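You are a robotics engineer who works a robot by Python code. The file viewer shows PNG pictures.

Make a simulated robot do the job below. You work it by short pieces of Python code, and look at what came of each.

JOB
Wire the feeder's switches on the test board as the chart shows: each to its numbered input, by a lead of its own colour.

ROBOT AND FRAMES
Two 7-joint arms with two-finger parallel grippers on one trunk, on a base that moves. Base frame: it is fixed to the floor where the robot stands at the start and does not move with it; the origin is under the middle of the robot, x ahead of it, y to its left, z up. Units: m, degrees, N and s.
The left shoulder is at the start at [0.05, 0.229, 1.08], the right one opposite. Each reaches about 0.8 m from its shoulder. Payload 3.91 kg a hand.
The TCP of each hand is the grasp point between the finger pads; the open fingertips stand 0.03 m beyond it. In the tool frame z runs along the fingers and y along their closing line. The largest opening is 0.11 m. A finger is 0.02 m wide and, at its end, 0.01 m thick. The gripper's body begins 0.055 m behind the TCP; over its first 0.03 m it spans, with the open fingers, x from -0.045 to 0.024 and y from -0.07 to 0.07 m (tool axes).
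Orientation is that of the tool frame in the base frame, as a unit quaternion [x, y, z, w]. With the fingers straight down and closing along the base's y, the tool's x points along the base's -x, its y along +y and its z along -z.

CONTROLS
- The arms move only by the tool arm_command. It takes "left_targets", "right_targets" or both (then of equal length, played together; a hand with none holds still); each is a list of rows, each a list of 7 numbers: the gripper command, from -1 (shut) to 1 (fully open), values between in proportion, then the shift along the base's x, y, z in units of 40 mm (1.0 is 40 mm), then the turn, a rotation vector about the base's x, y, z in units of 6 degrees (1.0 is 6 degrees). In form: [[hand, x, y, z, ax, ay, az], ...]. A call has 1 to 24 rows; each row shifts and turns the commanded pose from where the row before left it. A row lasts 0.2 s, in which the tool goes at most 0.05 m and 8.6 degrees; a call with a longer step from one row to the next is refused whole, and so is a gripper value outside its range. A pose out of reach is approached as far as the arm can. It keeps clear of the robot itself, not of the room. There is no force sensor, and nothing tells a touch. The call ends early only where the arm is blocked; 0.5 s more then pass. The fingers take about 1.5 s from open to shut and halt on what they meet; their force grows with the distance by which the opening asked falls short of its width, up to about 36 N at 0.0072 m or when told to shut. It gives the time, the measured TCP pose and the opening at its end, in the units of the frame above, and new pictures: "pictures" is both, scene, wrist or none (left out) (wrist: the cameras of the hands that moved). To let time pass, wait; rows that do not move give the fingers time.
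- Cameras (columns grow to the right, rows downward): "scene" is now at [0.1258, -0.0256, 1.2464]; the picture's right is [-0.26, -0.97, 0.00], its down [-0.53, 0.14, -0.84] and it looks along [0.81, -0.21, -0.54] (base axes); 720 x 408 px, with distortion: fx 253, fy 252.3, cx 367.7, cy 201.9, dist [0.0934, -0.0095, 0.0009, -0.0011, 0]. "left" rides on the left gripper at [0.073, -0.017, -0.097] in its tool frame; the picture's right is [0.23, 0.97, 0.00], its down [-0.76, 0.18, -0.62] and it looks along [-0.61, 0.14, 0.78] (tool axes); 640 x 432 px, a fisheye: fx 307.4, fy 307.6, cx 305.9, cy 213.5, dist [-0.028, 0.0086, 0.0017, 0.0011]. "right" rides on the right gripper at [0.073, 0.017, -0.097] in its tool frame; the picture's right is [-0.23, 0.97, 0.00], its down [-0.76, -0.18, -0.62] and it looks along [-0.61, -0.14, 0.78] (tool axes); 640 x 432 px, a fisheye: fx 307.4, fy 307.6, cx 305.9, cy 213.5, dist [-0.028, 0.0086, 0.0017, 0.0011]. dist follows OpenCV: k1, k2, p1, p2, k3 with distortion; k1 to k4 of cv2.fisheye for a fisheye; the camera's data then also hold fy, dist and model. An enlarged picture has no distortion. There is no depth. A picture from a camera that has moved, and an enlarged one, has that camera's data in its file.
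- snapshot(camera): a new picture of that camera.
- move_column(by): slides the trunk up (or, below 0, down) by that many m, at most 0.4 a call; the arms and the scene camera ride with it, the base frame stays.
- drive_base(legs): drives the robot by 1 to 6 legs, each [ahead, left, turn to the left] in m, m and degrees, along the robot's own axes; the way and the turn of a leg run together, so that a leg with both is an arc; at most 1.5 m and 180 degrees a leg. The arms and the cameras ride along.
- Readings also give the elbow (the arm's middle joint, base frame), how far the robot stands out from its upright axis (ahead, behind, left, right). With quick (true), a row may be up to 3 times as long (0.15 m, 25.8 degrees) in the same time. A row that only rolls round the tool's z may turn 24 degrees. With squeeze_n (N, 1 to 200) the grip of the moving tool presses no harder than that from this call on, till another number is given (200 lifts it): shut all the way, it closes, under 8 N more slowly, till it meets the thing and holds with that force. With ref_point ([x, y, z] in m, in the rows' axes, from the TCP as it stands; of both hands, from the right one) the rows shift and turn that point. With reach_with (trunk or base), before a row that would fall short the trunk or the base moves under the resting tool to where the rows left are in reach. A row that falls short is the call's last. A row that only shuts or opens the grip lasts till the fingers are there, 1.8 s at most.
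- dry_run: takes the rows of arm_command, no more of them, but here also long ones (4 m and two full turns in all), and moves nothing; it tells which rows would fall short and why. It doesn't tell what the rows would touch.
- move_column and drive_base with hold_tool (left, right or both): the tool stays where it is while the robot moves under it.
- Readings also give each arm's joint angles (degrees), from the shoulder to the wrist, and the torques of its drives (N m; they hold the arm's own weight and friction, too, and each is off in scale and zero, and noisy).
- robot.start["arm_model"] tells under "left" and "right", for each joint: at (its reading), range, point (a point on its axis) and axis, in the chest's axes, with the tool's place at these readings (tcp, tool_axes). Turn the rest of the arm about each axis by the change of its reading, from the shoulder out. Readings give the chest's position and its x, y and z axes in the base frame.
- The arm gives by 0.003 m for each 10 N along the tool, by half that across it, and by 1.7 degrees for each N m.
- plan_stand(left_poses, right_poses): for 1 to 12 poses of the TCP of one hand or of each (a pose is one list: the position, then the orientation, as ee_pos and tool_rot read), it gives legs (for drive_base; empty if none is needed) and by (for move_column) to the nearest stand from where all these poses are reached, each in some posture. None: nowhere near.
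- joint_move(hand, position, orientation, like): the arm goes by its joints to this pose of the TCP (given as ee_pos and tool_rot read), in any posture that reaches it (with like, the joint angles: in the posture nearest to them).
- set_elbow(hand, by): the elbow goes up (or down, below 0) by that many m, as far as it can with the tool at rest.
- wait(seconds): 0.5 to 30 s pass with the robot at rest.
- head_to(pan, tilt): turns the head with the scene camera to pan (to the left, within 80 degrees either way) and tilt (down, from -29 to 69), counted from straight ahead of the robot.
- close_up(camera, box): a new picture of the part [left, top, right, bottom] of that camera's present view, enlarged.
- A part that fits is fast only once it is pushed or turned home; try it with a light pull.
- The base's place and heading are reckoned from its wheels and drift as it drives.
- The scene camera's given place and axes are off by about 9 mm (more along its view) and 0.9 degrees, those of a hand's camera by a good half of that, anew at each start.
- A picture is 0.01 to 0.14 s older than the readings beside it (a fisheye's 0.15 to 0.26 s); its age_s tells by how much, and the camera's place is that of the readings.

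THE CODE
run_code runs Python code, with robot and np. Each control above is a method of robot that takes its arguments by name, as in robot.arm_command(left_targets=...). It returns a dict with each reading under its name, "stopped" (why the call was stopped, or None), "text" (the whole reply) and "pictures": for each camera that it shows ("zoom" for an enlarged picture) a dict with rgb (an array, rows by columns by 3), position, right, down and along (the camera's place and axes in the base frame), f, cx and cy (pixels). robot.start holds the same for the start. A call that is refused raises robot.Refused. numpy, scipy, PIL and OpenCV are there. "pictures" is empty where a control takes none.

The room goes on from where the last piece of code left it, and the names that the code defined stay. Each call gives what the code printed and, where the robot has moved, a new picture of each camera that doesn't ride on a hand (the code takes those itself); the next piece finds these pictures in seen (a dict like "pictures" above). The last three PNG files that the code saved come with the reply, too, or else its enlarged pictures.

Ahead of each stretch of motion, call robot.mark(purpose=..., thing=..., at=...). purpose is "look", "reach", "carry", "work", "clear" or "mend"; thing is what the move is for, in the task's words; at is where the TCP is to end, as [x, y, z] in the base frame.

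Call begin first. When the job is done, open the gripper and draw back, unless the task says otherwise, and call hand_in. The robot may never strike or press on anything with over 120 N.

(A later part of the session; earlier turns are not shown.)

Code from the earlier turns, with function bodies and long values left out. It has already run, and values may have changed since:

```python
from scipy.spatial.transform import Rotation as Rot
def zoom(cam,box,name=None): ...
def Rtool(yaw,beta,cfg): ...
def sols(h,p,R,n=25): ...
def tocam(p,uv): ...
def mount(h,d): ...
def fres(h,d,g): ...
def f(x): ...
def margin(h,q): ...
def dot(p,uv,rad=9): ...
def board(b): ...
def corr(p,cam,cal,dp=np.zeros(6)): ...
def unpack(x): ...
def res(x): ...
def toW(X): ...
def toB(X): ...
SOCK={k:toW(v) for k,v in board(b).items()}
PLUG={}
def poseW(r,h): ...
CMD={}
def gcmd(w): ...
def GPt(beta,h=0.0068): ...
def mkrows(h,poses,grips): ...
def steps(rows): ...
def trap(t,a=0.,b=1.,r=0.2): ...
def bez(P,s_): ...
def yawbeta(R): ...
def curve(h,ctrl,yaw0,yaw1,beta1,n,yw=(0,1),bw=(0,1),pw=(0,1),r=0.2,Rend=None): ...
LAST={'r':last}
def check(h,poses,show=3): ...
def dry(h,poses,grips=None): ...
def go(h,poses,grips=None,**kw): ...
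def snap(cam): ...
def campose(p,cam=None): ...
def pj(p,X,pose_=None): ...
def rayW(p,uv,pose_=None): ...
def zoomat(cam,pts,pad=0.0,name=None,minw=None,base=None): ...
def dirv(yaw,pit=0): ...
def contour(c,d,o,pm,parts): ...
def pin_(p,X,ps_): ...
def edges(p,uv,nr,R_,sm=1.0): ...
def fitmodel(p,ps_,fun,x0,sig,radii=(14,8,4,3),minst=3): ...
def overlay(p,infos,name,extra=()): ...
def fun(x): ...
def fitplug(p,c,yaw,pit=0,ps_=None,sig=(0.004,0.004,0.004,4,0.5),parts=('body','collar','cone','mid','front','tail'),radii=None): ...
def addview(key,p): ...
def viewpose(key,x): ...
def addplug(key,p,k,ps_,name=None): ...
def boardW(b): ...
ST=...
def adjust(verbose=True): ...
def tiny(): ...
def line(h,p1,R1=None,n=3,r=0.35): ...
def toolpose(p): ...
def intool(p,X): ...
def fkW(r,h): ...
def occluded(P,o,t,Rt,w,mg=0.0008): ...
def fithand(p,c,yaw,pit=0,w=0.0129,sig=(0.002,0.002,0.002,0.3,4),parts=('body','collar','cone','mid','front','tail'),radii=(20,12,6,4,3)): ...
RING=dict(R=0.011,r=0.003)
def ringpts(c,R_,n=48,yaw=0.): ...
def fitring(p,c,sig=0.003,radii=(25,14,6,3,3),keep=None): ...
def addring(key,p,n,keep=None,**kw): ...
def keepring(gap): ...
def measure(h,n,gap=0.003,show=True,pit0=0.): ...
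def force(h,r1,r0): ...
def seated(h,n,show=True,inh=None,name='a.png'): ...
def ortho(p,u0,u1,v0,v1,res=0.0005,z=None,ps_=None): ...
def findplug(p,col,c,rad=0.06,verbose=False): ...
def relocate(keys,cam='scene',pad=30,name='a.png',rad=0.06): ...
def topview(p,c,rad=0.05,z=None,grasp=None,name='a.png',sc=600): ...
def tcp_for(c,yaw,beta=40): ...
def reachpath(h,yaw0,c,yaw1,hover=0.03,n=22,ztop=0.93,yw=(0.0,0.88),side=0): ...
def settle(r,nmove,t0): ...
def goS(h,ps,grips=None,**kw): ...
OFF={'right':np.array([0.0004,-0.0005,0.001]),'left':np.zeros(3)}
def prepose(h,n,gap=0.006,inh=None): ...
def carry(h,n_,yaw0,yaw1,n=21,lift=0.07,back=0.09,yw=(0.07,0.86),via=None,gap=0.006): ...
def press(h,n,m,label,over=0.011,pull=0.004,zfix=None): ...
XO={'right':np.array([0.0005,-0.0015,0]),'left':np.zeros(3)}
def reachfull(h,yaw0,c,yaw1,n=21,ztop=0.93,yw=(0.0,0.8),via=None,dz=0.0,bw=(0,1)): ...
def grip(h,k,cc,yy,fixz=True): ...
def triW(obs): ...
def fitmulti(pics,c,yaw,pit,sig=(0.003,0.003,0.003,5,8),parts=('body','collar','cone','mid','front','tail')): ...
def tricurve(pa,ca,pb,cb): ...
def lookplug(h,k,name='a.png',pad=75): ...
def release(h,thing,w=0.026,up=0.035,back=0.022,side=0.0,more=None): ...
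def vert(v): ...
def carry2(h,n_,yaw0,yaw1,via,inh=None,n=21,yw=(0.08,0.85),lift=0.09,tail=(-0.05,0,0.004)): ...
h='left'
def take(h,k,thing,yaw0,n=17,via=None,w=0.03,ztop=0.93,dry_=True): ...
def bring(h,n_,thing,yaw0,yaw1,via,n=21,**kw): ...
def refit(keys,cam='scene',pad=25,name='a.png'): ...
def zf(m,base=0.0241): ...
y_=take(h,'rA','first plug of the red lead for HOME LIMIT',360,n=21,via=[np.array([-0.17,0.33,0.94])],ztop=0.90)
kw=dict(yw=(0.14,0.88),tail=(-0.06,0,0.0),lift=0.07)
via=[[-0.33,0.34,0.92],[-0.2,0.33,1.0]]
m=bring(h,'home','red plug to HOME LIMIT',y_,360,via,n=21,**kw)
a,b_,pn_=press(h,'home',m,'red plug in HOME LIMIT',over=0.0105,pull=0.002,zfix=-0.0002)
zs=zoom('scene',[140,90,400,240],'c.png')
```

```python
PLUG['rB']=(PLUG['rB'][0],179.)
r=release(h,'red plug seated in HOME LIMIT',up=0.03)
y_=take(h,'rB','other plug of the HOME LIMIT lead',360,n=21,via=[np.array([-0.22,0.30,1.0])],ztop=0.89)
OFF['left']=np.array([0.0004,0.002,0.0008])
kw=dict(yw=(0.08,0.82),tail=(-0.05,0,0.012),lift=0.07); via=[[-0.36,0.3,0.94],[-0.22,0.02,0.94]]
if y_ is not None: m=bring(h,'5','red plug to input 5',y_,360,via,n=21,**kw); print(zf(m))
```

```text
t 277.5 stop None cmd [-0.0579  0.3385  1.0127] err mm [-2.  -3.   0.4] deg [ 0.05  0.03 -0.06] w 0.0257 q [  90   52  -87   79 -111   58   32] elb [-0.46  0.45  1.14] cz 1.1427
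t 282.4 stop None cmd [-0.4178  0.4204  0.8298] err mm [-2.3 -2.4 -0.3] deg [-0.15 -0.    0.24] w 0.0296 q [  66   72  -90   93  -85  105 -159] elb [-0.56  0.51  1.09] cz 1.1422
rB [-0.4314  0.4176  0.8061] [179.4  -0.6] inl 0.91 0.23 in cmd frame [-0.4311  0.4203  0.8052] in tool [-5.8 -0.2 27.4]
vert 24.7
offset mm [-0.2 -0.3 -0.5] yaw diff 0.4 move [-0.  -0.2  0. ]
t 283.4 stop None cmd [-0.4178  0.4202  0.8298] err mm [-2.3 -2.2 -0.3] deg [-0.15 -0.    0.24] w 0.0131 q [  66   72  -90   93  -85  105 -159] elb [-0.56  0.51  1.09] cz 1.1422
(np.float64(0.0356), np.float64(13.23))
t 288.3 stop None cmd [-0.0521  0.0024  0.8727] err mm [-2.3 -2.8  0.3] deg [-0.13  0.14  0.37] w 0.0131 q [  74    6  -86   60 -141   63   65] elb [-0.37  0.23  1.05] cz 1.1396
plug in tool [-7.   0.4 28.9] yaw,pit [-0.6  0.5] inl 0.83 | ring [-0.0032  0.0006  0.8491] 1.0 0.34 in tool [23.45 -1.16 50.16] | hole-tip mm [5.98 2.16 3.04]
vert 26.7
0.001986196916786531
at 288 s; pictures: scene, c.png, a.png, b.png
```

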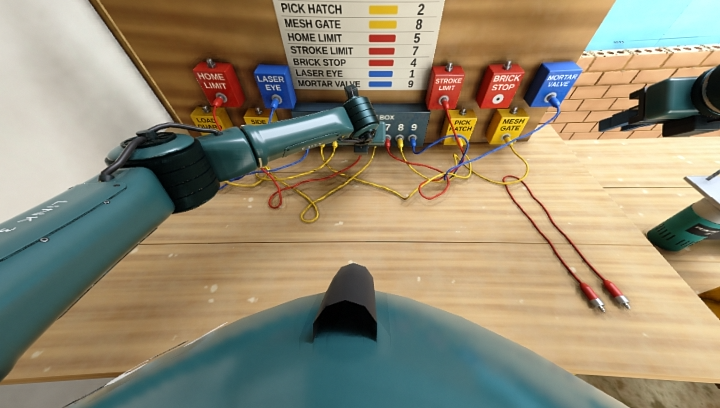

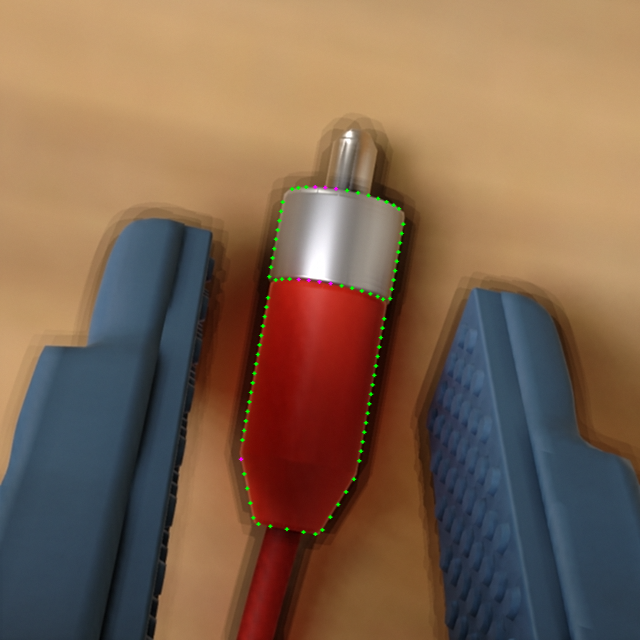

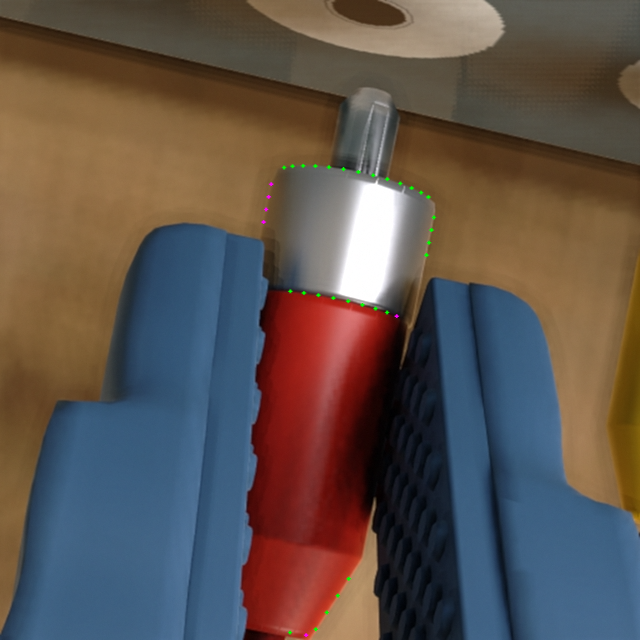

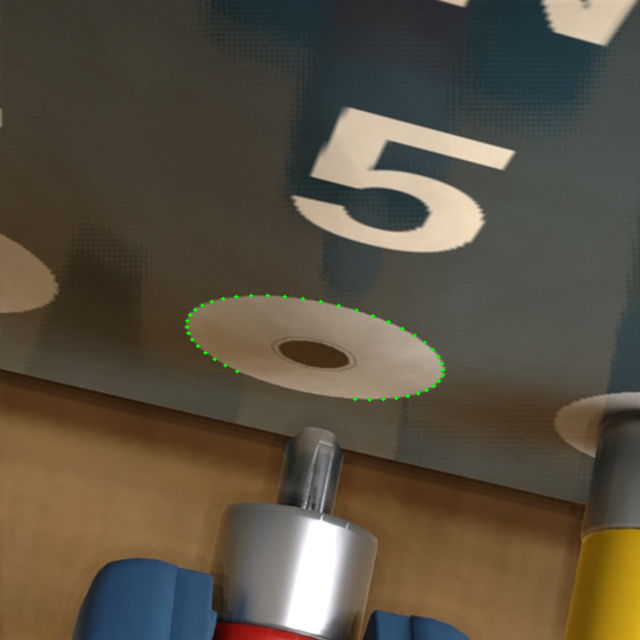

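```python
LAST['r']=robot.wait(seconds=0.5); m=measure(h,'5',0.006,show=False); print(vert(m['inh']),vert(m['rt']),zf(m)); tiny()
```

```text
plug in tool [-7.   0.5 28.9] yaw,pit [-0.7  0.5] inl 0.86 | ring [-0.0033  0.0004  0.849 ] 1.0 0.34 in tool [23.46 -1.03 50.18] | hole-tip mm [5.99 2.01 3.04]
0.026689306167042678 0.02335736509905883 0.0020096145262231795
at 289 s; pictures: scene, a.png
```

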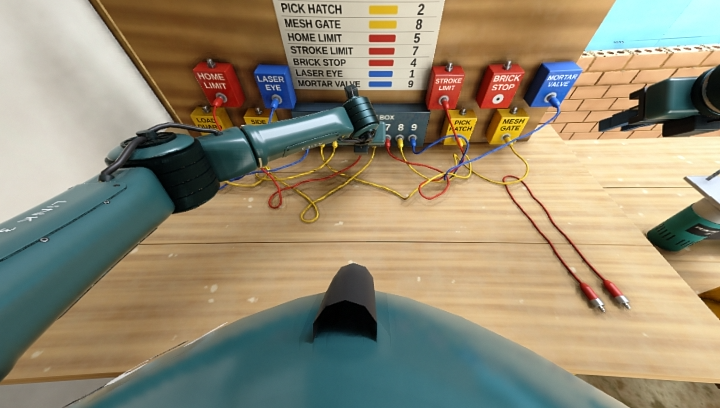

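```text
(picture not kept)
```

```python
def fitring5(p,c,keep):
    ps_=campose(p)
    def fun(x):
        P,Tn,tag=ringpts(np.zeros(3),RING['R'],yaw=np.degrees(ST['b'][2])); Q=Rot.from_rotvec(np.radians([0,x[3],x[4]])).as_matrix(); return (P@Q.T+x[:3])[keep],(Tn@Q.T)[keep],tag
    return fitmodel(p,ps_,fun,np.r_[c,0,0],[0.003]*3+[0.5,0.5],radii=(4,3,3))
x5,I5=fitring5(m['zr'],m['xr'],keepring(0.006)); print(x5,I5['med'],vert(intool(m['zr'],x5[:3])))
m['d']=x5[:3]-m['tip']; m['rt']=intool(m['zr'],x5[:3]); print(m['d'],zf(m))
a,b_,pn_=press(h,'5',m,'red plug in input 5',over=0.0105,pull=0.002,zfix=zf(m)); print(vert(a['rt']))
z_=refit(['rE','rF'])
```

```text
[-0.0035  0.0005  0.8496 -0.3406 -0.0857] 0.15485177212487888 0.022793890885603997
[0.0058 0.0021 0.0036] 0.002573088739678011
correction mm [5.81 2.08 2.57]
t 290.5 stop None cmd [-0.0261  0.0045  0.8765] err mm [-10.2  -2.7  -0.3] deg [0.15 1.57 0.46] w 0.0131 q [  74    2  -84   51 -138   61   59] elb [-0.37  0.21  1.06] cz 1.1409
force [25.  -4.8  0.3]
plug in tool [-6.9  0.3 28.7] yaw,pit [ 0.5 -1.6] inl 0.83 | ring [-0.0027  0.      0.8491] 1.0 0.2 in tool [ 9.82  0.14 41.51] | ring-face mm [-0.28  0.14  0.89]
t 291.8 stop None cmd [-0.0391  0.0045  0.8753] err mm [ 0.8 -4.1 -1.4] deg [-0.2   0.12  0.23] w 0.0131 q [  74    4  -85   54 -140   61   62] elb [-0.37  0.22  1.06] cz 1.1405
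force [-4.5  1.1  2.7]
plug in tool [-6.9  0.3 28.5] yaw,pit [-0. -1.] inl 0.88 | ring [-0.0026  0.0007  0.8486] 1.0 0.21 in tool [ 9.84  0.18 41.48] | ring-face mm [-0.17  0.13  1.18]
HOLDS
0.025485559377951807
rE [-0.42   -0.4184  0.8048] [189.8   0.2] inl 0.9 moved mm [ 0.  -0.1]
rF [-0.413  -0.4618  0.8048] [189.8   0.2] inl 0.89 moved mm [ 0.1 -0.1]
at 292 s; pictures: scene, b.png, a.png
```

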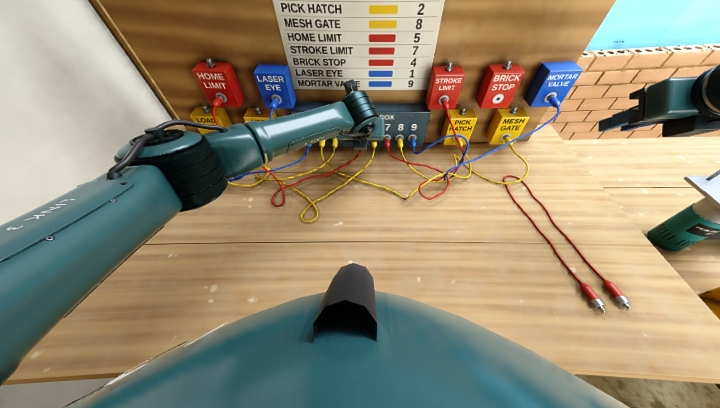

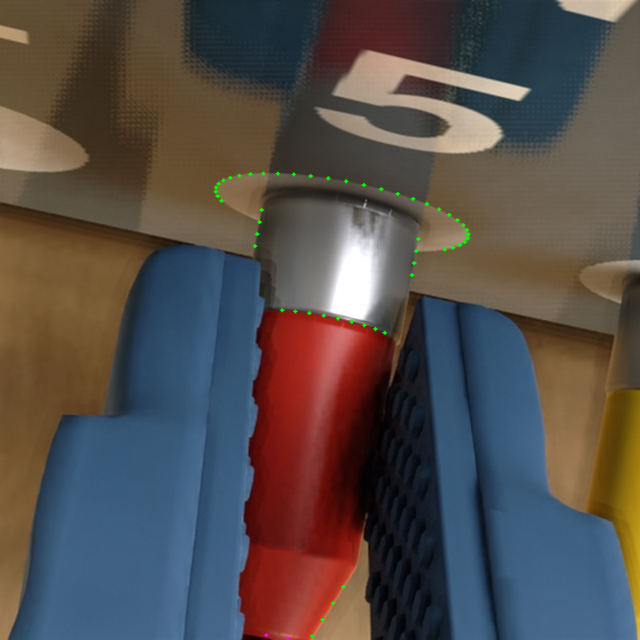

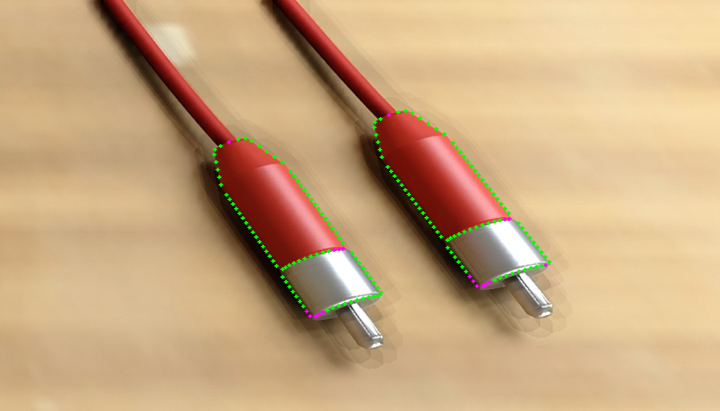

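```python
r=release('left','red plug seated in input 5',up=0.04,more=[-0.25,0.2,1.03])
h='right'; zs=zoom('scene',[430,90,590,215],'a.png'); zs['cam']='scene'
zr=zoomat('right',[[-0.13,-0.36,0.83]],70,'b.png')
pe,Re=prepose(h,'4',-0.021); check(h,[(pe+[-0.03,0,0],Re),(pe,Re)],1)
print(robot.dry_run(right_targets=mkrows(h,[(np.array([-0.2,-0.2,0.95]),Re),(pe+[-0.05,0,0],Re),(pe,Re)],[-1]*3))['text'])
c,yw=PLUG['rE']; check(h,reachfull(h,0,c,yw,n=19,via=[np.array([-0.26,-0.40,0.97])],ztop=0.89),3)
```

```text
t 295.5 stop None cmd [-0.25  0.2   1.03] err mm [-0.5 -3.6  0.3] deg [-0.2   0.12  0.23] w 0.0258 q [  82   58  -74  130 -124   86   70] elb [-0.48  0.47  1.12] cz 1.1391
0 [-0.055  0.037  0.872] [  78.   -5.  -94.   49. -135.   60.   68.] elb [-0.36 -0.19  1.07] 
1 [-0.025  0.037  0.872] [  79.  -12.  -97.   31. -127.   53.   59.] elb [-0.37 -0.15  1.08] 
every row is in reach
2 [-0.216 -0.447  1.008] [ 79.  86. -75.  97. -76.  56. -22.] elb [-0.62 -0.55  1.14] 
5 [-0.263 -0.428  0.98 ] [ 73.  82. -74.  86. -54.  76. -73.] elb [-0.6  -0.54  1.13] 
8 [-0.314 -0.418  0.95 ] [  74.   74.  -77.   79.  -56.  100. -108.] elb [-0.56 -0.53  1.11] 
11 [-0.363 -0.416  0.916] [  79.   70.  -90.   85.  -68.  111. -139.] elb [-0.54 -0.52  1.12] 
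14 [-0.4   -0.417  0.869] [  82.   69. -102.   97.  -82.  108. -160.] elb [-0.53 -0.52  1.12] 
17 [-0.407 -0.418  0.831] [  77.   67. -104.   95.  -84.  103. -161.] elb [-0.53 -0.52  1.1 ] 
18 [-0.407 -0.418  0.828] [  77.   67. -104.   95.  -85.  103. -161.] elb [-0.53 -0.52  1.1 ]
at 295 s; pictures: scene, a.png, b.png
```

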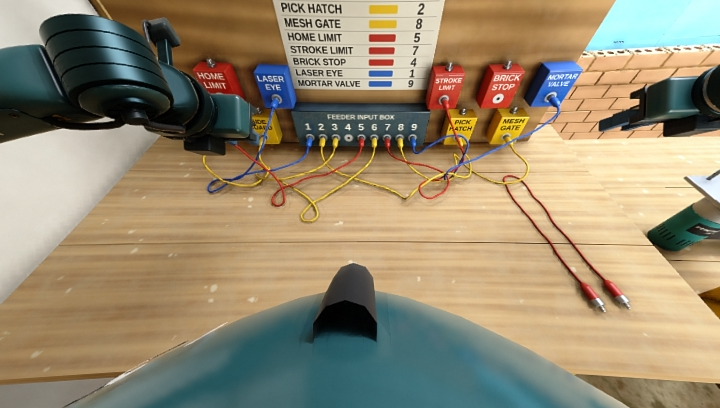

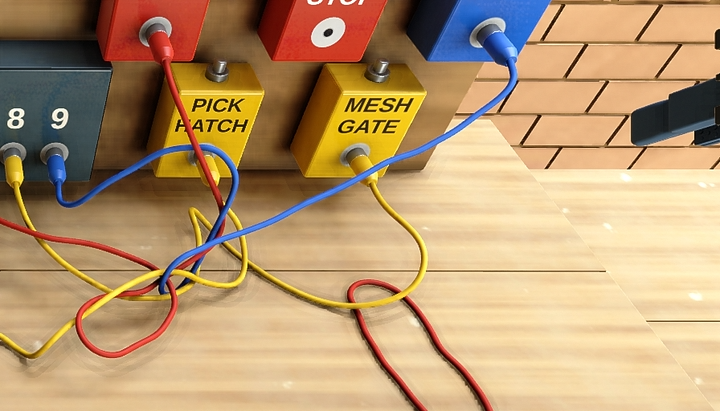

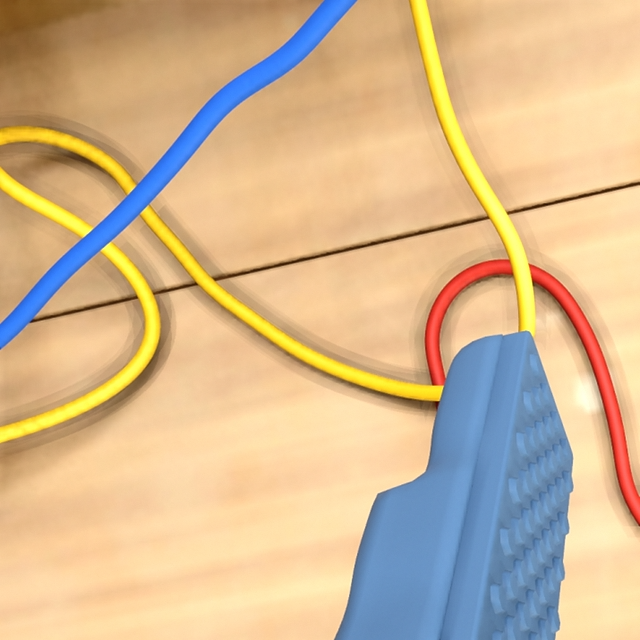

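```python
print(PLUG)
r=robot.snapshot(camera='scene')
from PIL import Image
Image.fromarray(r['pictures']['scene']['rgb']).resize((1440,816)).save('s.png')
```

```text
{'rA': (array([-0.4312,  0.4586,  0.8047]), 179.5), 'rB': (array([-0.4313,  0.4178,  0.8047]), 179.0), 'yA': (array([-0.4294,  0.3367,  0.8048]), np.float64(178.08274960317692)), 'yB': (array([-0.4461,  0.2932,  0.8048]), np.float64(169.91156694429927)), 'bA': (array([-0.4351,  0.2488,  0.8048]), np.float64(206.70872826297906)), 'bB': (array([-0.4142,  0.2062,  0.8049]), np.float64(199.90959426091584)), 'bC': (array([-0.3466, -0.068 ,  0.8049]), np.float64(155.68747142540343)), 'bD': (array([-0.4483, -0.1377,  0.805 ]), np.float64(206.35131882706548)), 'rC': (array([-0.1295, -0.1246,  0.805 ]), np.float64(-50.14757727198175)), 'rD': (array([-0.2061, -0.0903,  0.8192]), np.float64(-21.707334074132067)), 'yE': (array([-0.372 , -0.057 ,  0.8049]), np.float64(240.41105075108533)), 'yF': (array([-0.4571, -0.246 ,  0.8048]), np.float64(223.35567270800811)), 'yG': (array([-0.4197, -0.3315,  0.805 ]), np.float64(204.73005918099201)), 'yH': (array([-0.3955, -0.3827,  0.8023]), np.float64(202.3923316223177)), 'rE': (array([-0.42  , -0.4184,  0.8048]), np.float64(189.7661665042944)), 'rF': (array([-0.413 , -0.4618,  0.8048]), np.float64(189.80899884278895)), 'yC': (array([-0.4249, -0.0048,  0.805 ]), 146.4), 'yD': (array([-0.3838, -0.0223,  0.8043]), np.float64(148.33675328376438))}
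at 295 s; pictures: s.png
```

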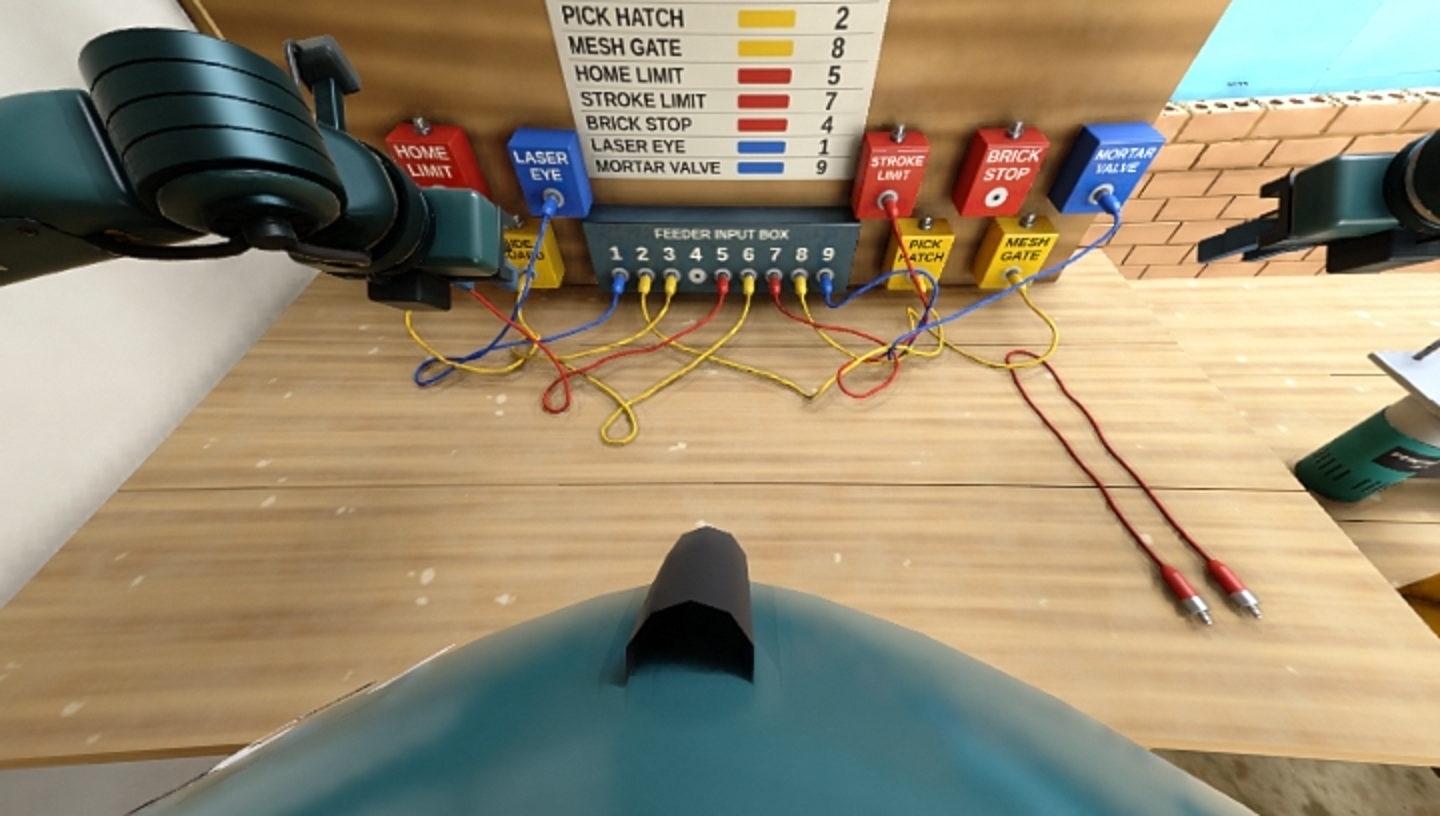

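```python
refit(['rE','rF'])
print(SOCK['brick'],SOCK['4'],SOCK['mortar'],SOCK['mesh'])
z=zoomat('scene',[np.array([-0.14,-0.39,0.8])],60,'b.png')
print(CMD['right'][0],yawbeta(CMD['right'][1]))
```

```text
rE [-0.42   -0.4185  0.8048] [189.8   0.2] inl 0.89 moved mm [ 0.1 -0.1]
rF [-0.4129 -0.4619  0.8048] [189.9   0.1] inl 0.89 moved mm [ 0.1 -0.1]
[-0.0029 -0.3353  0.9579] [-0.0023  0.0364  0.8478] [-0.0032 -0.4554  0.9579] [-0.0031 -0.4003  0.8478]
[-0.2  -0.46  1.02] (np.float64(-0.10803235704685665), np.float64(40.0))
at 295 s; pictures: a.png, b.png
```

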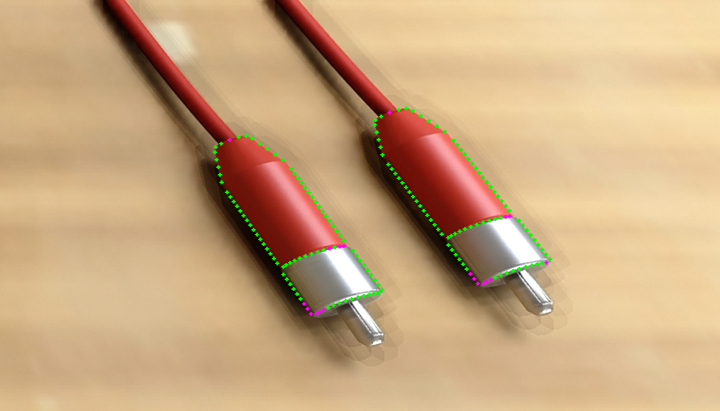

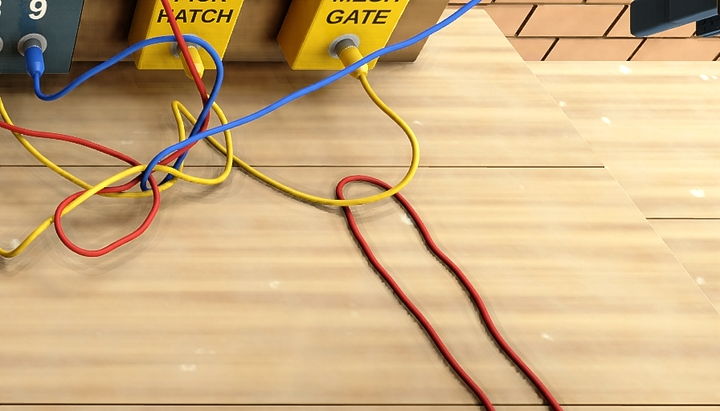

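```python
h='right'
c,yw=PLUG['rE']
ps=reachfull(h,0,c,yw,n=19,via=[np.array([-0.26,-0.40,0.97])],ztop=0.89)
check(h,ps,2)
y_=take(h,'rE','red lead for BRICK STOP',0,n=19,via=[np.array([-0.26,-0.40,0.97])],ztop=0.89)
print(y_, LAST['r']['right_gripper_width'], LAST['r']['right_joint angles'])
```

```text
1 [-0.207 -0.454  1.015] [ 81.  85. -76. 101. -90.  54.   0.] elb [-0.62 -0.55  1.14] 
3 [-0.23  -0.44   0.999] [ 77.  85. -75.  93. -65.  60. -42.] elb [-0.62 -0.55  1.13] 
5 [-0.263 -0.428  0.98 ] [ 73.  82. -74.  86. -54.  76. -73.] elb [-0.6  -0.54  1.13] 
7 [-0.297 -0.421  0.96 ] [ 73.  77. -75.  80. -54.  93. -97.] elb [-0.57 -0.54  1.12] 
9 [-0.331 -0.417  0.939] [  75.   72.  -81.   79.  -59.  106. -119.] elb [-0.55 -0.53  1.11] 
11 [-0.363 -0.416  0.916] [  79.   70.  -90.   85.  -68.  111. -139.] elb [-0.54 -0.52  1.12] 
13 [-0.391 -0.417  0.887] [  82.   69.  -99.   95.  -79.  111. -156.] elb [-0.53 -0.52  1.12] 
15 [-0.405 -0.418  0.852] [  80.   69. -104.   97.  -83.  106. -160.] elb [-0.53 -0.52  1.11] 
17 [-0.407 -0.418  0.831] [  77.   67. -104.   95.  -84.  103. -161.] elb [-0.53 -0.52  1.1 ] 
18 [-0.407 -0.418  0.828] [  77.   67. -104.   95.  -85.  103. -161.] elb [-0.53 -0.52  1.1 ] 
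t 300.0 stop None cmd [-0.4066 -0.4178  0.828 ] err mm [-2.9 -1.6  1.3] deg [ 0.09 -0.22 -0.19] w 0.03 q [  70   68  -95   96  -87  105 -160] elb [-0.54 -0.52  1.09] cz 1.1386
rE [-0.4211 -0.4176  0.8053] [189.4  -0.2] inl 0.95 0.17 in cmd frame [-0.4191 -0.416   0.8042] in tool [-6.   3.9 26.1]
vert 23.8
offset mm [0.3 4.  0.3] yaw diff -0.4 move [ 0.5  2.9 -0. ]
t 300.7 stop None cmd [-0.4061 -0.4149  0.828 ] err mm [-2.1 -0.4  2. ] deg [ 0.13 -0.21 -0.08] w 0.0131 q [  70   68  -95   96  -87  105 -160] elb [-0.53 -0.52  1.09] cz 1.1386
189.7610255799255 0.0131 [70.4, 67.9, -95.2, 95.9, -86.6, 105.2, -159.9]
at 301 s; pictures: scene, c.png
```

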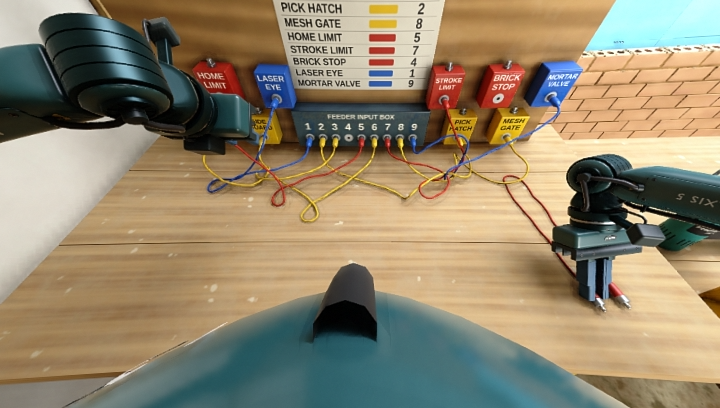

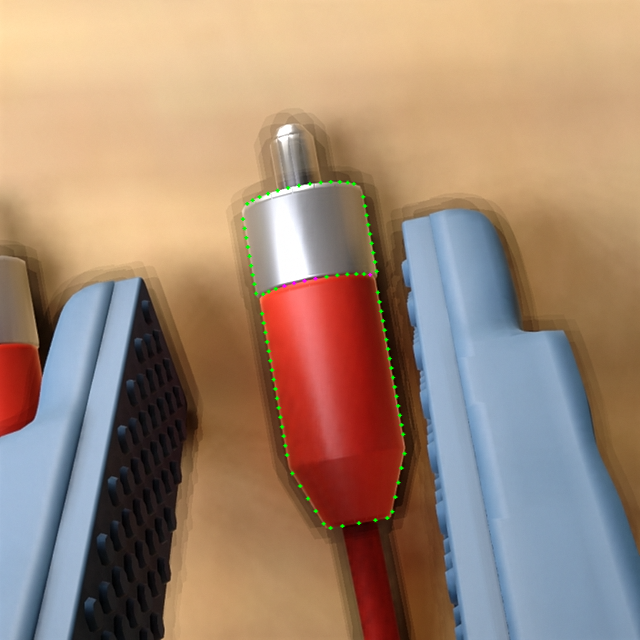

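```python
via=[[-0.46,-0.41,0.98],[-0.22,-0.34,0.99]]
ps=carry2(h,'brick',y_,0,via,None,n=21,yw=(0.12,0.88),lift=0.11)
check(h,ps,2)
print(steps(mkrows(h,ps,[-1]*len(ps))))
print(robot.dry_run(right_targets=mkrows(h,ps,[-1]*len(ps)))['text'])
```

```text
1 [-0.406 -0.415  0.843] [  75.   68.  -99.   97.  -85.  106. -160.] elb [-0.53 -0.52  1.1 ] 
3 [-0.409 -0.413  0.886] [  82.   72. -100.   99.  -78.  109. -153.] elb [-0.55 -0.53  1.12] 
5 [-0.394 -0.403  0.936] [  86.   76.  -96.   95.  -63.  109. -133.] elb [-0.57 -0.53  1.13] 
7 [-0.349 -0.387  0.962] [  87.   76.  -92.   89.  -54.  102. -113.] elb [-0.57 -0.53  1.13] 
9 [-0.298 -0.373  0.974] [ 86.  76. -88.  88. -51.  88. -91.] elb [-0.57 -0.54  1.13] 
11 [-0.245 -0.36   0.981] [ 84.  77. -85.  91. -55.  70. -66.] elb [-0.57 -0.54  1.13] 
13 [-0.191 -0.35   0.984] [ 83.  74. -84.  96. -72.  55. -32.] elb [-0.56 -0.53  1.13] 
15 [-0.137 -0.341  0.985] [  85.   67.  -85.   96. -100.   51.   12.] elb [-0.52 -0.52  1.13] 
17 [-0.085 -0.336  0.984] [  86.   55.  -86.   88. -116.   58.   39.] elb [-0.47 -0.48  1.13] 
19 [-0.056 -0.335  0.983] [  86.   50.  -86.   79. -115.   56.   36.] elb [-0.45 -0.46  1.13] 
20 [-0.053 -0.335  0.982] [  86.   50.  -86.   78. -114.   56.   36.] elb [-0.45 -0.46  1.13] 
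(np.float64(0.0274), np.float64(13.52))
every row is in reach
at 301 s; pictures: scene
```

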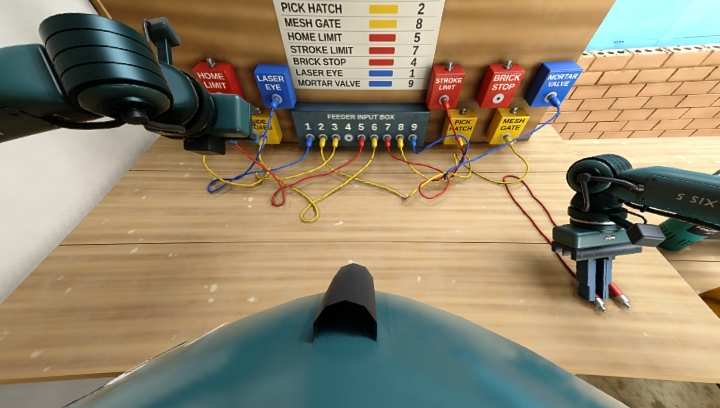

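```python
via=[[-0.54,-0.42,0.97],[-0.22,-0.34,0.99]]
ps=carry2(h,'brick',y_,0,via,None,n=21,yw=(0.14,0.88),lift=0.11)
check(h,ps,2)
m=bring(h,'brick','red lead to BRICK STOP',y_,0,via,n=21,yw=(0.14,0.88),lift=0.11)
```

```text
1 [-0.407 -0.415  0.843] [  75.   68.  -99.   97.  -85.  106. -160.] elb [-0.54 -0.52  1.1 ] 
3 [-0.417 -0.414  0.887] [  82.   73. -100.  102.  -80.  110. -155.] elb [-0.55 -0.53  1.12] 
5 [-0.412 -0.403  0.94 ] [  87.   78.  -96.  100.  -65.  111. -135.] elb [-0.58 -0.54  1.13] 
7 [-0.363 -0.387  0.963] [  87.   77.  -92.   92.  -55.  103. -114.] elb [-0.57 -0.54  1.13] 
9 [-0.309 -0.373  0.973] [ 86.  77. -88.  90. -51.  89. -93.] elb [-0.57 -0.54  1.13] 
11 [-0.253 -0.361  0.979] [ 84.  77. -85.  92. -55.  72. -69.] elb [-0.58 -0.54  1.13] 
13 [-0.197 -0.35   0.983] [ 83.  75. -83.  96. -70.  55. -35.] elb [-0.56 -0.53  1.13] 
15 [-0.141 -0.342  0.985] [ 85.  67. -85.  97. -99.  51.  11.] elb [-0.53 -0.52  1.13] 
17 [-0.086 -0.336  0.984] [  86.   56.  -86.   88. -116.   58.   39.] elb [-0.47 -0.48  1.13] 
19 [-0.056 -0.335  0.983] [  86.   50.  -86.   79. -115.   57.   36.] elb [-0.45 -0.46  1.13] 
20 [-0.053 -0.335  0.982] [  86.   50.  -86.   78. -114.   56.   35.] elb [-0.45 -0.46  1.13] 
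(np.float64(0.0285), np.float64(13.88))
t 305.6 stop None cmd [-0.0525 -0.335   0.9824] err mm [-2.4  0.5  0.8] deg [-0.21  0.34  0.11] w 0.0127 q [  89   50  -90   79 -113   55   36] elb [-0.45 -0.47  1.14] cz 1.1394
plug in tool [-5.5 -0.2 27.4] yaw,pit [ 0.1 -0.6] inl 0.95 | ring [-0.0021 -0.3348  0.9578] 1.0 0.12 in tool [23.53 -0.72 51.85] | hole-tip mm [6.95 0.44 0.1 ]
vert 24.5
at 306 s; pictures: scene, a.png, b.png
```

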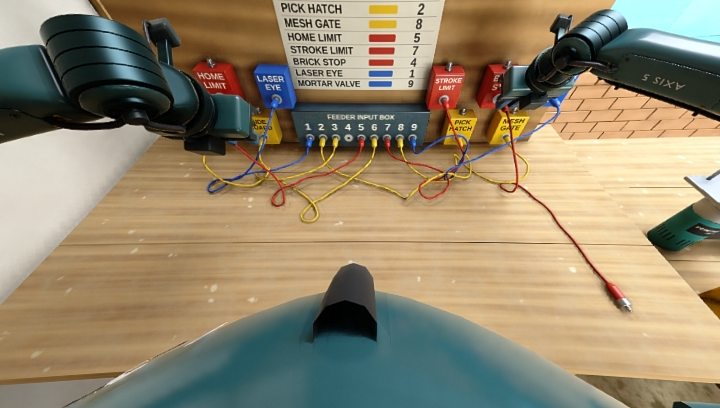

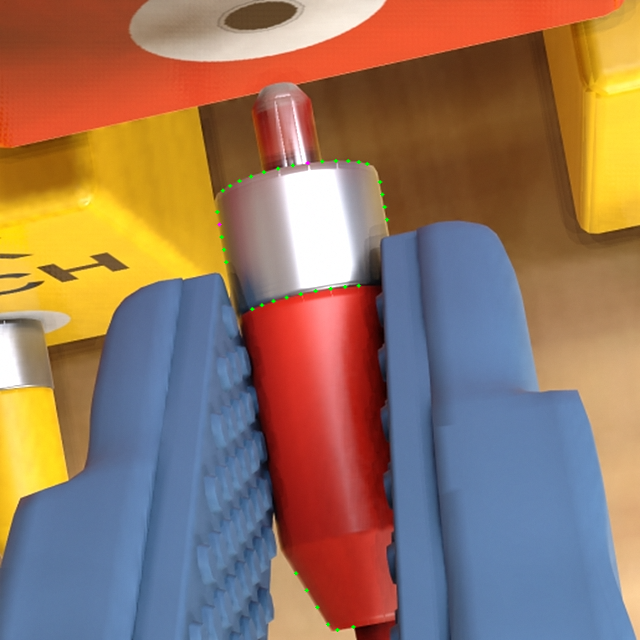

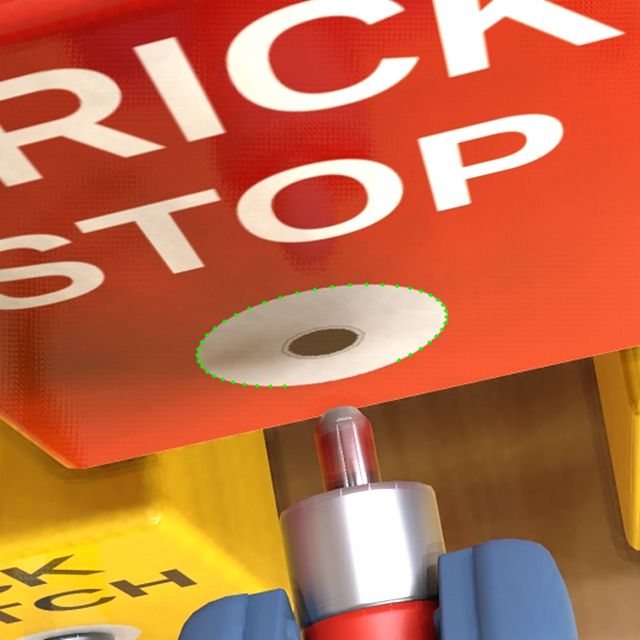

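```python
a,b_,pn_=press(h,'brick',m,'red plug in BRICK STOP',over=0.011,pull=0.002,zfix=m['d'][2]-0.0005)
```

```text
correction mm [ 6.95  0.44 -0.4 ]
t 307.3 stop None cmd [-0.0249 -0.3345  0.9832] err mm [-11.8   0.1  -0.1] deg [-0.1   1.74  0.01] w 0.0127 q [  90   46  -92   71 -109   55   32] elb [-0.43 -0.45  1.14] cz 1.1408
force [17.3 -2.8  3.9]
plug in tool [-5.8 -0.3 27.7] yaw,pit [ 0.1 -0.6] inl 0.87 | ring [-0.0036 -0.3348  0.9593] 1.0 0.07 in tool [11.14 -0.24 40.34] | ring-face mm [-0.19 -0.1   0.79]
t 309.2 stop None cmd [-0.0384 -0.3345  0.982 ] err mm [-0.2  0.3 -0.4] deg [-0.04 -0.25  0.  ] w 0.0127 q [  90   47  -92   74 -112   53   35] elb [-0.44 -0.45  1.14] cz 1.1405
force [-3.1 -1.2 -0.3]
plug in tool [-5.8 -0.3 27.7] yaw,pit [-0.  -0.2] inl 0.87 | ring [-0.0024 -0.3339  0.9595] 1.0 0.13 in tool [10.83 -0.24 40.76] | ring-face mm [-0.19 -0.13  0.9 ]
HOLDS
at 309 s; pictures: scene, a.png, b.png
```

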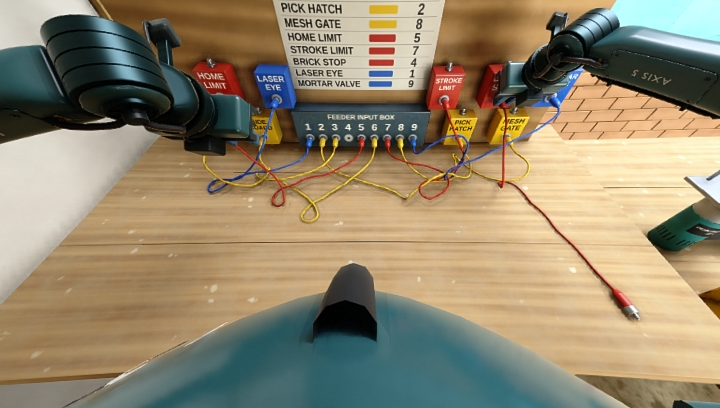

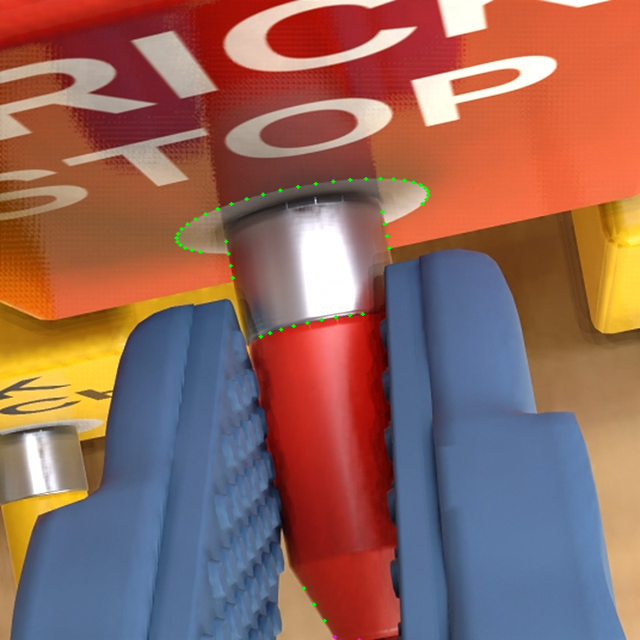

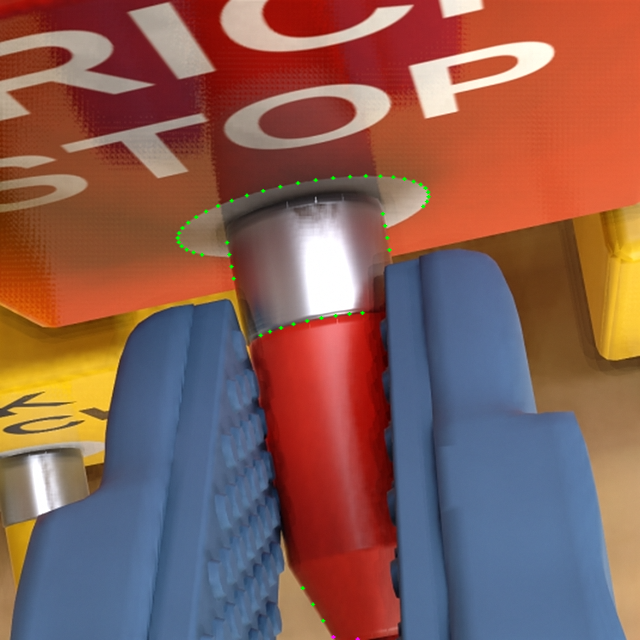

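```python
r=release(h,'red plug in BRICK STOP',up=0.03)
s_=snap('scene')
zz=zoomat('scene',[np.r_[PLUG['rF'][0]]],40,'c.png')
print(findplug(zz,'r',PLUG['rF'][0],0.06)[:2] and [(o[0].round(4),round(o[1]['inl'],2)) if isinstance(o[1],dict) else o for o in findplug(zz,'r',PLUG['rF'][0],0.06)[:2]])
z=zoomat('scene',[np.array([-0.16,-0.36,0.84])],70,'b.png')
```

```text
t 311.1 stop None cmd [-0.0574 -0.3345  1.012 ] err mm [-1.7 -1.2  1.2] deg [0.01 0.02 0.04] w 0.0258 q [  92   51  -90   80 -111   58   36] elb [-0.45 -0.46  1.15] cz 1.1397
[(array([ -0.4253,  -0.4632,   0.805 , 168.306 ,   1.3895]), 0.47)]
at 311 s; pictures: scene, c.png, b.png
```

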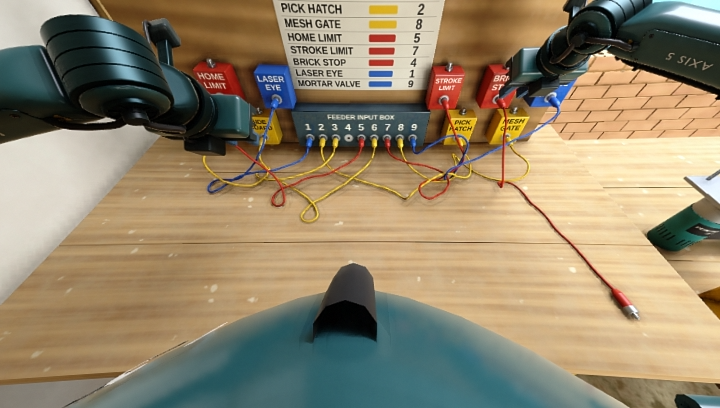

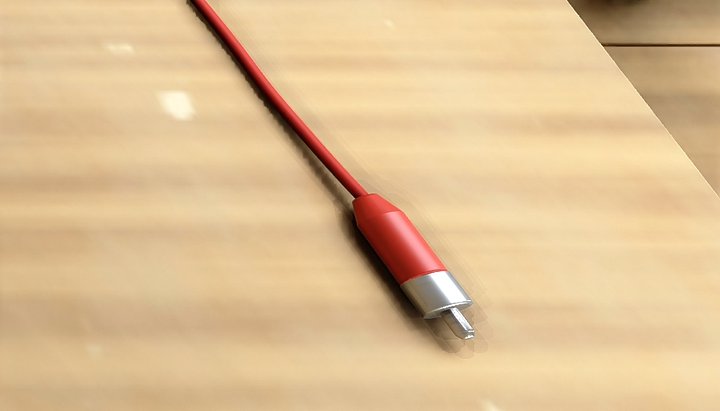

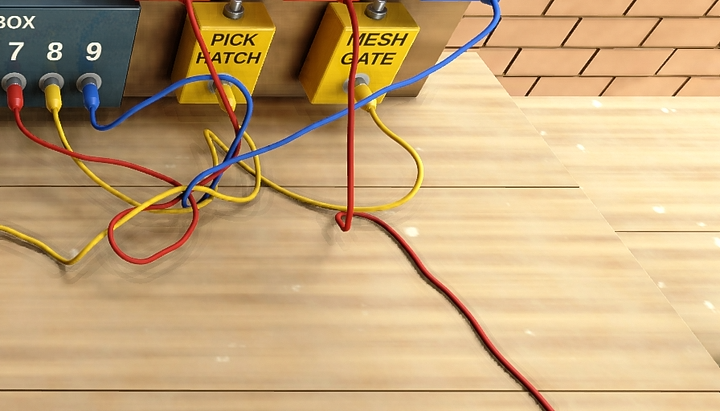

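```python
PLUG['rF']=(np.array([-0.4253,-0.4632,0.8048]),189.)
refit(['rF'])
c,yw=PLUG['rF']
ps=reachfull(h,0,c,yw,n=22,via=[np.array([-0.20,-0.36,1.04]),np.array([-0.30,-0.43,0.96])],ztop=0.89)
check(h,ps,2)
rows=mkrows(h,ps,[gcmd(0.03)]*len(ps)); print(steps(rows)); print(robot.dry_run(right_targets=rows)['text'])
print(robot.start['arm_model']['right'])
```

```text
rF [-0.4294 -0.4653  0.8048] [187.8   0.1] inl 0.88 moved mm [-4.1 -2.1]
1 [-0.069 -0.337  1.014] [  90.   54.  -87.   81. -102.   55.   19.] elb [-0.47 -0.48  1.14] 
3 [-0.104 -0.345  1.017] [ 86.  60. -80.  80. -81.  58. -19.] elb [-0.49 -0.5   1.13] 
5 [-0.153 -0.36   1.014] [ 82.  64. -75.  77. -65.  70. -51.] elb [-0.51 -0.51  1.12] 
7 [-0.202 -0.378  1.003] [ 81.  65. -75.  71. -57.  87. -77.] elb [-0.51 -0.51  1.12] 
9 [-0.248 -0.397  0.987] [  83.   64.  -80.   67.  -55.  101. -101.] elb [-0.51 -0.51  1.12] 
11 [-0.293 -0.416  0.967] [  86.   64.  -90.   69.  -58.  111. -123.] elb [-0.51 -0.51  1.13] 
13 [-0.336 -0.434  0.943] [  90.   66. -100.   76.  -65.  114. -144.] elb [-0.52 -0.51  1.14] 
15 [-0.376 -0.45   0.913] [  91.   69. -105.   88.  -77.  113. -161.] elb [-0.54 -0.52  1.14] 
17 [-0.408 -0.462  0.874] [  86.   73. -107.   94.  -84.  108. -167.] elb [-0.55 -0.53  1.13] 
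19 [-0.416 -0.465  0.84 ] [  79.   73. -105.   92.  -86.  104. -167.] elb [-0.55 -0.53  1.11] 
21 [-0.416 -0.465  0.828] [  76.   72. -103.   91.  -87.  103. -168.] elb [-0.55 -0.53  1.11] 
(np.float64(0.0263), np.float64(12.13))
every row is in reach
{'at': [124.85, 44.66, -82.14, 100.71, -56.9, 115.16, -114.57], 'range': [[-66.0, 170.0], [-23.0, 147.0], [-147.0, 147.0], [2.0, 144.0], [-164.0, 164.0], [-115.0, 115.0], [-172.0, 172.0]], 'point': [[0.05, -0.1646, 0.0], [0.05, -0.229, 0.0], [0.1043, -0.2944, 0.0378], [0.2408, -0.4328, 0.1362], [0.2902, -0.365, 0.187], [0.367, -0.1971, 0.2738], [0.367, -0.1971, 0.2188]], 'axis': [[0.0, -1.0, 0.0], [0.5715, 0.0, -0.8206], [0.5837, -0.703, 0.4065], [-0.645, -0.0973, 0.758], [0.3762, 0.8229, 0.4258], [-0.9094, 0.4158, -0.0001], [0.0003, 0.0005, -1.0]], 'slides': [False, False, False, False, False, False, False], 'tcp': [0.367, -0.197, 0.0838], 'tool_axes': [[-1.0, 0.0001, -0.0003], [0.0001, 1.0, 0.0005], [0.0003, 0.0005, -1.0]]}
at 311 s; pictures: scene, a.png
```

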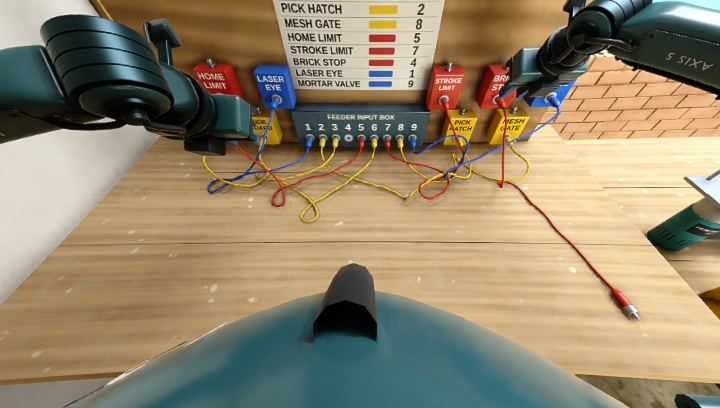

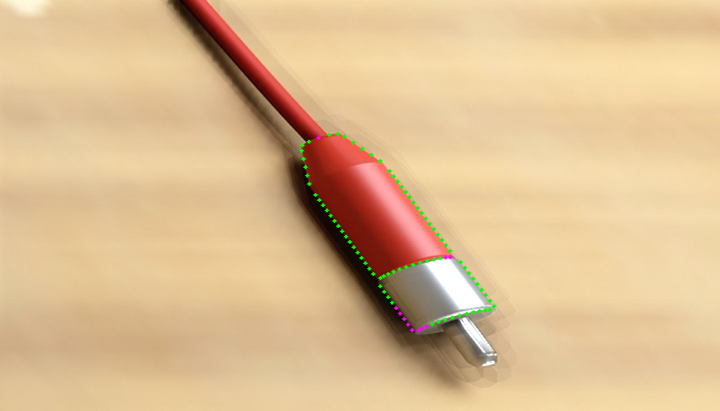

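```python
c,yw=PLUG['rF']; PLUG['rF']=(c+np.array([0.0003,0.002,0]),yw-3.0)
y_=take(h,'rF','red lead from BRICK STOP',0,n=21,via=[np.array([-0.20,-0.36,1.04]),np.array([-0.30,-0.43,0.96])],ztop=0.89)
print(y_, LAST['r']['right_gripper_width'], LAST['r']['right_joint angles'])
```

```text
t 315.9 stop None cmd [-0.4156 -0.4637  0.828 ] err mm [-2.1  0.7  2.3] deg [ 0.06  0.05 -0.16] w 0.0298 q [  74   72 -101   91  -85  103 -166] elb [-0.55 -0.53  1.11] cz 1.1417
rF [-0.43   -0.4637  0.8056] [187.4  -0.1] inl 0.93 0.1 in cmd frame [-0.4287 -0.4635  0.8043] in tool [-5.3  1.2 26.6]
vert 23.8
offset mm [-0.1  1.3  0.4] yaw diff 2.6 move [-0.1  0.9 -0. ]
t 316.9 stop None cmd [-0.4157 -0.4628  0.828 ] err mm [-1.  -0.8  0.8] deg [-0.04  0.14 -0.37] w 0.0133 q [  74   72 -101   91  -85  103 -166] elb [-0.55 -0.53  1.1 ] cz 1.1417
184.78450479115773 0.0133 [74.3, 72.3, -101.0, 90.7, -85.3, 103.0, -165.5]
at 317 s; pictures: scene, c.png
```

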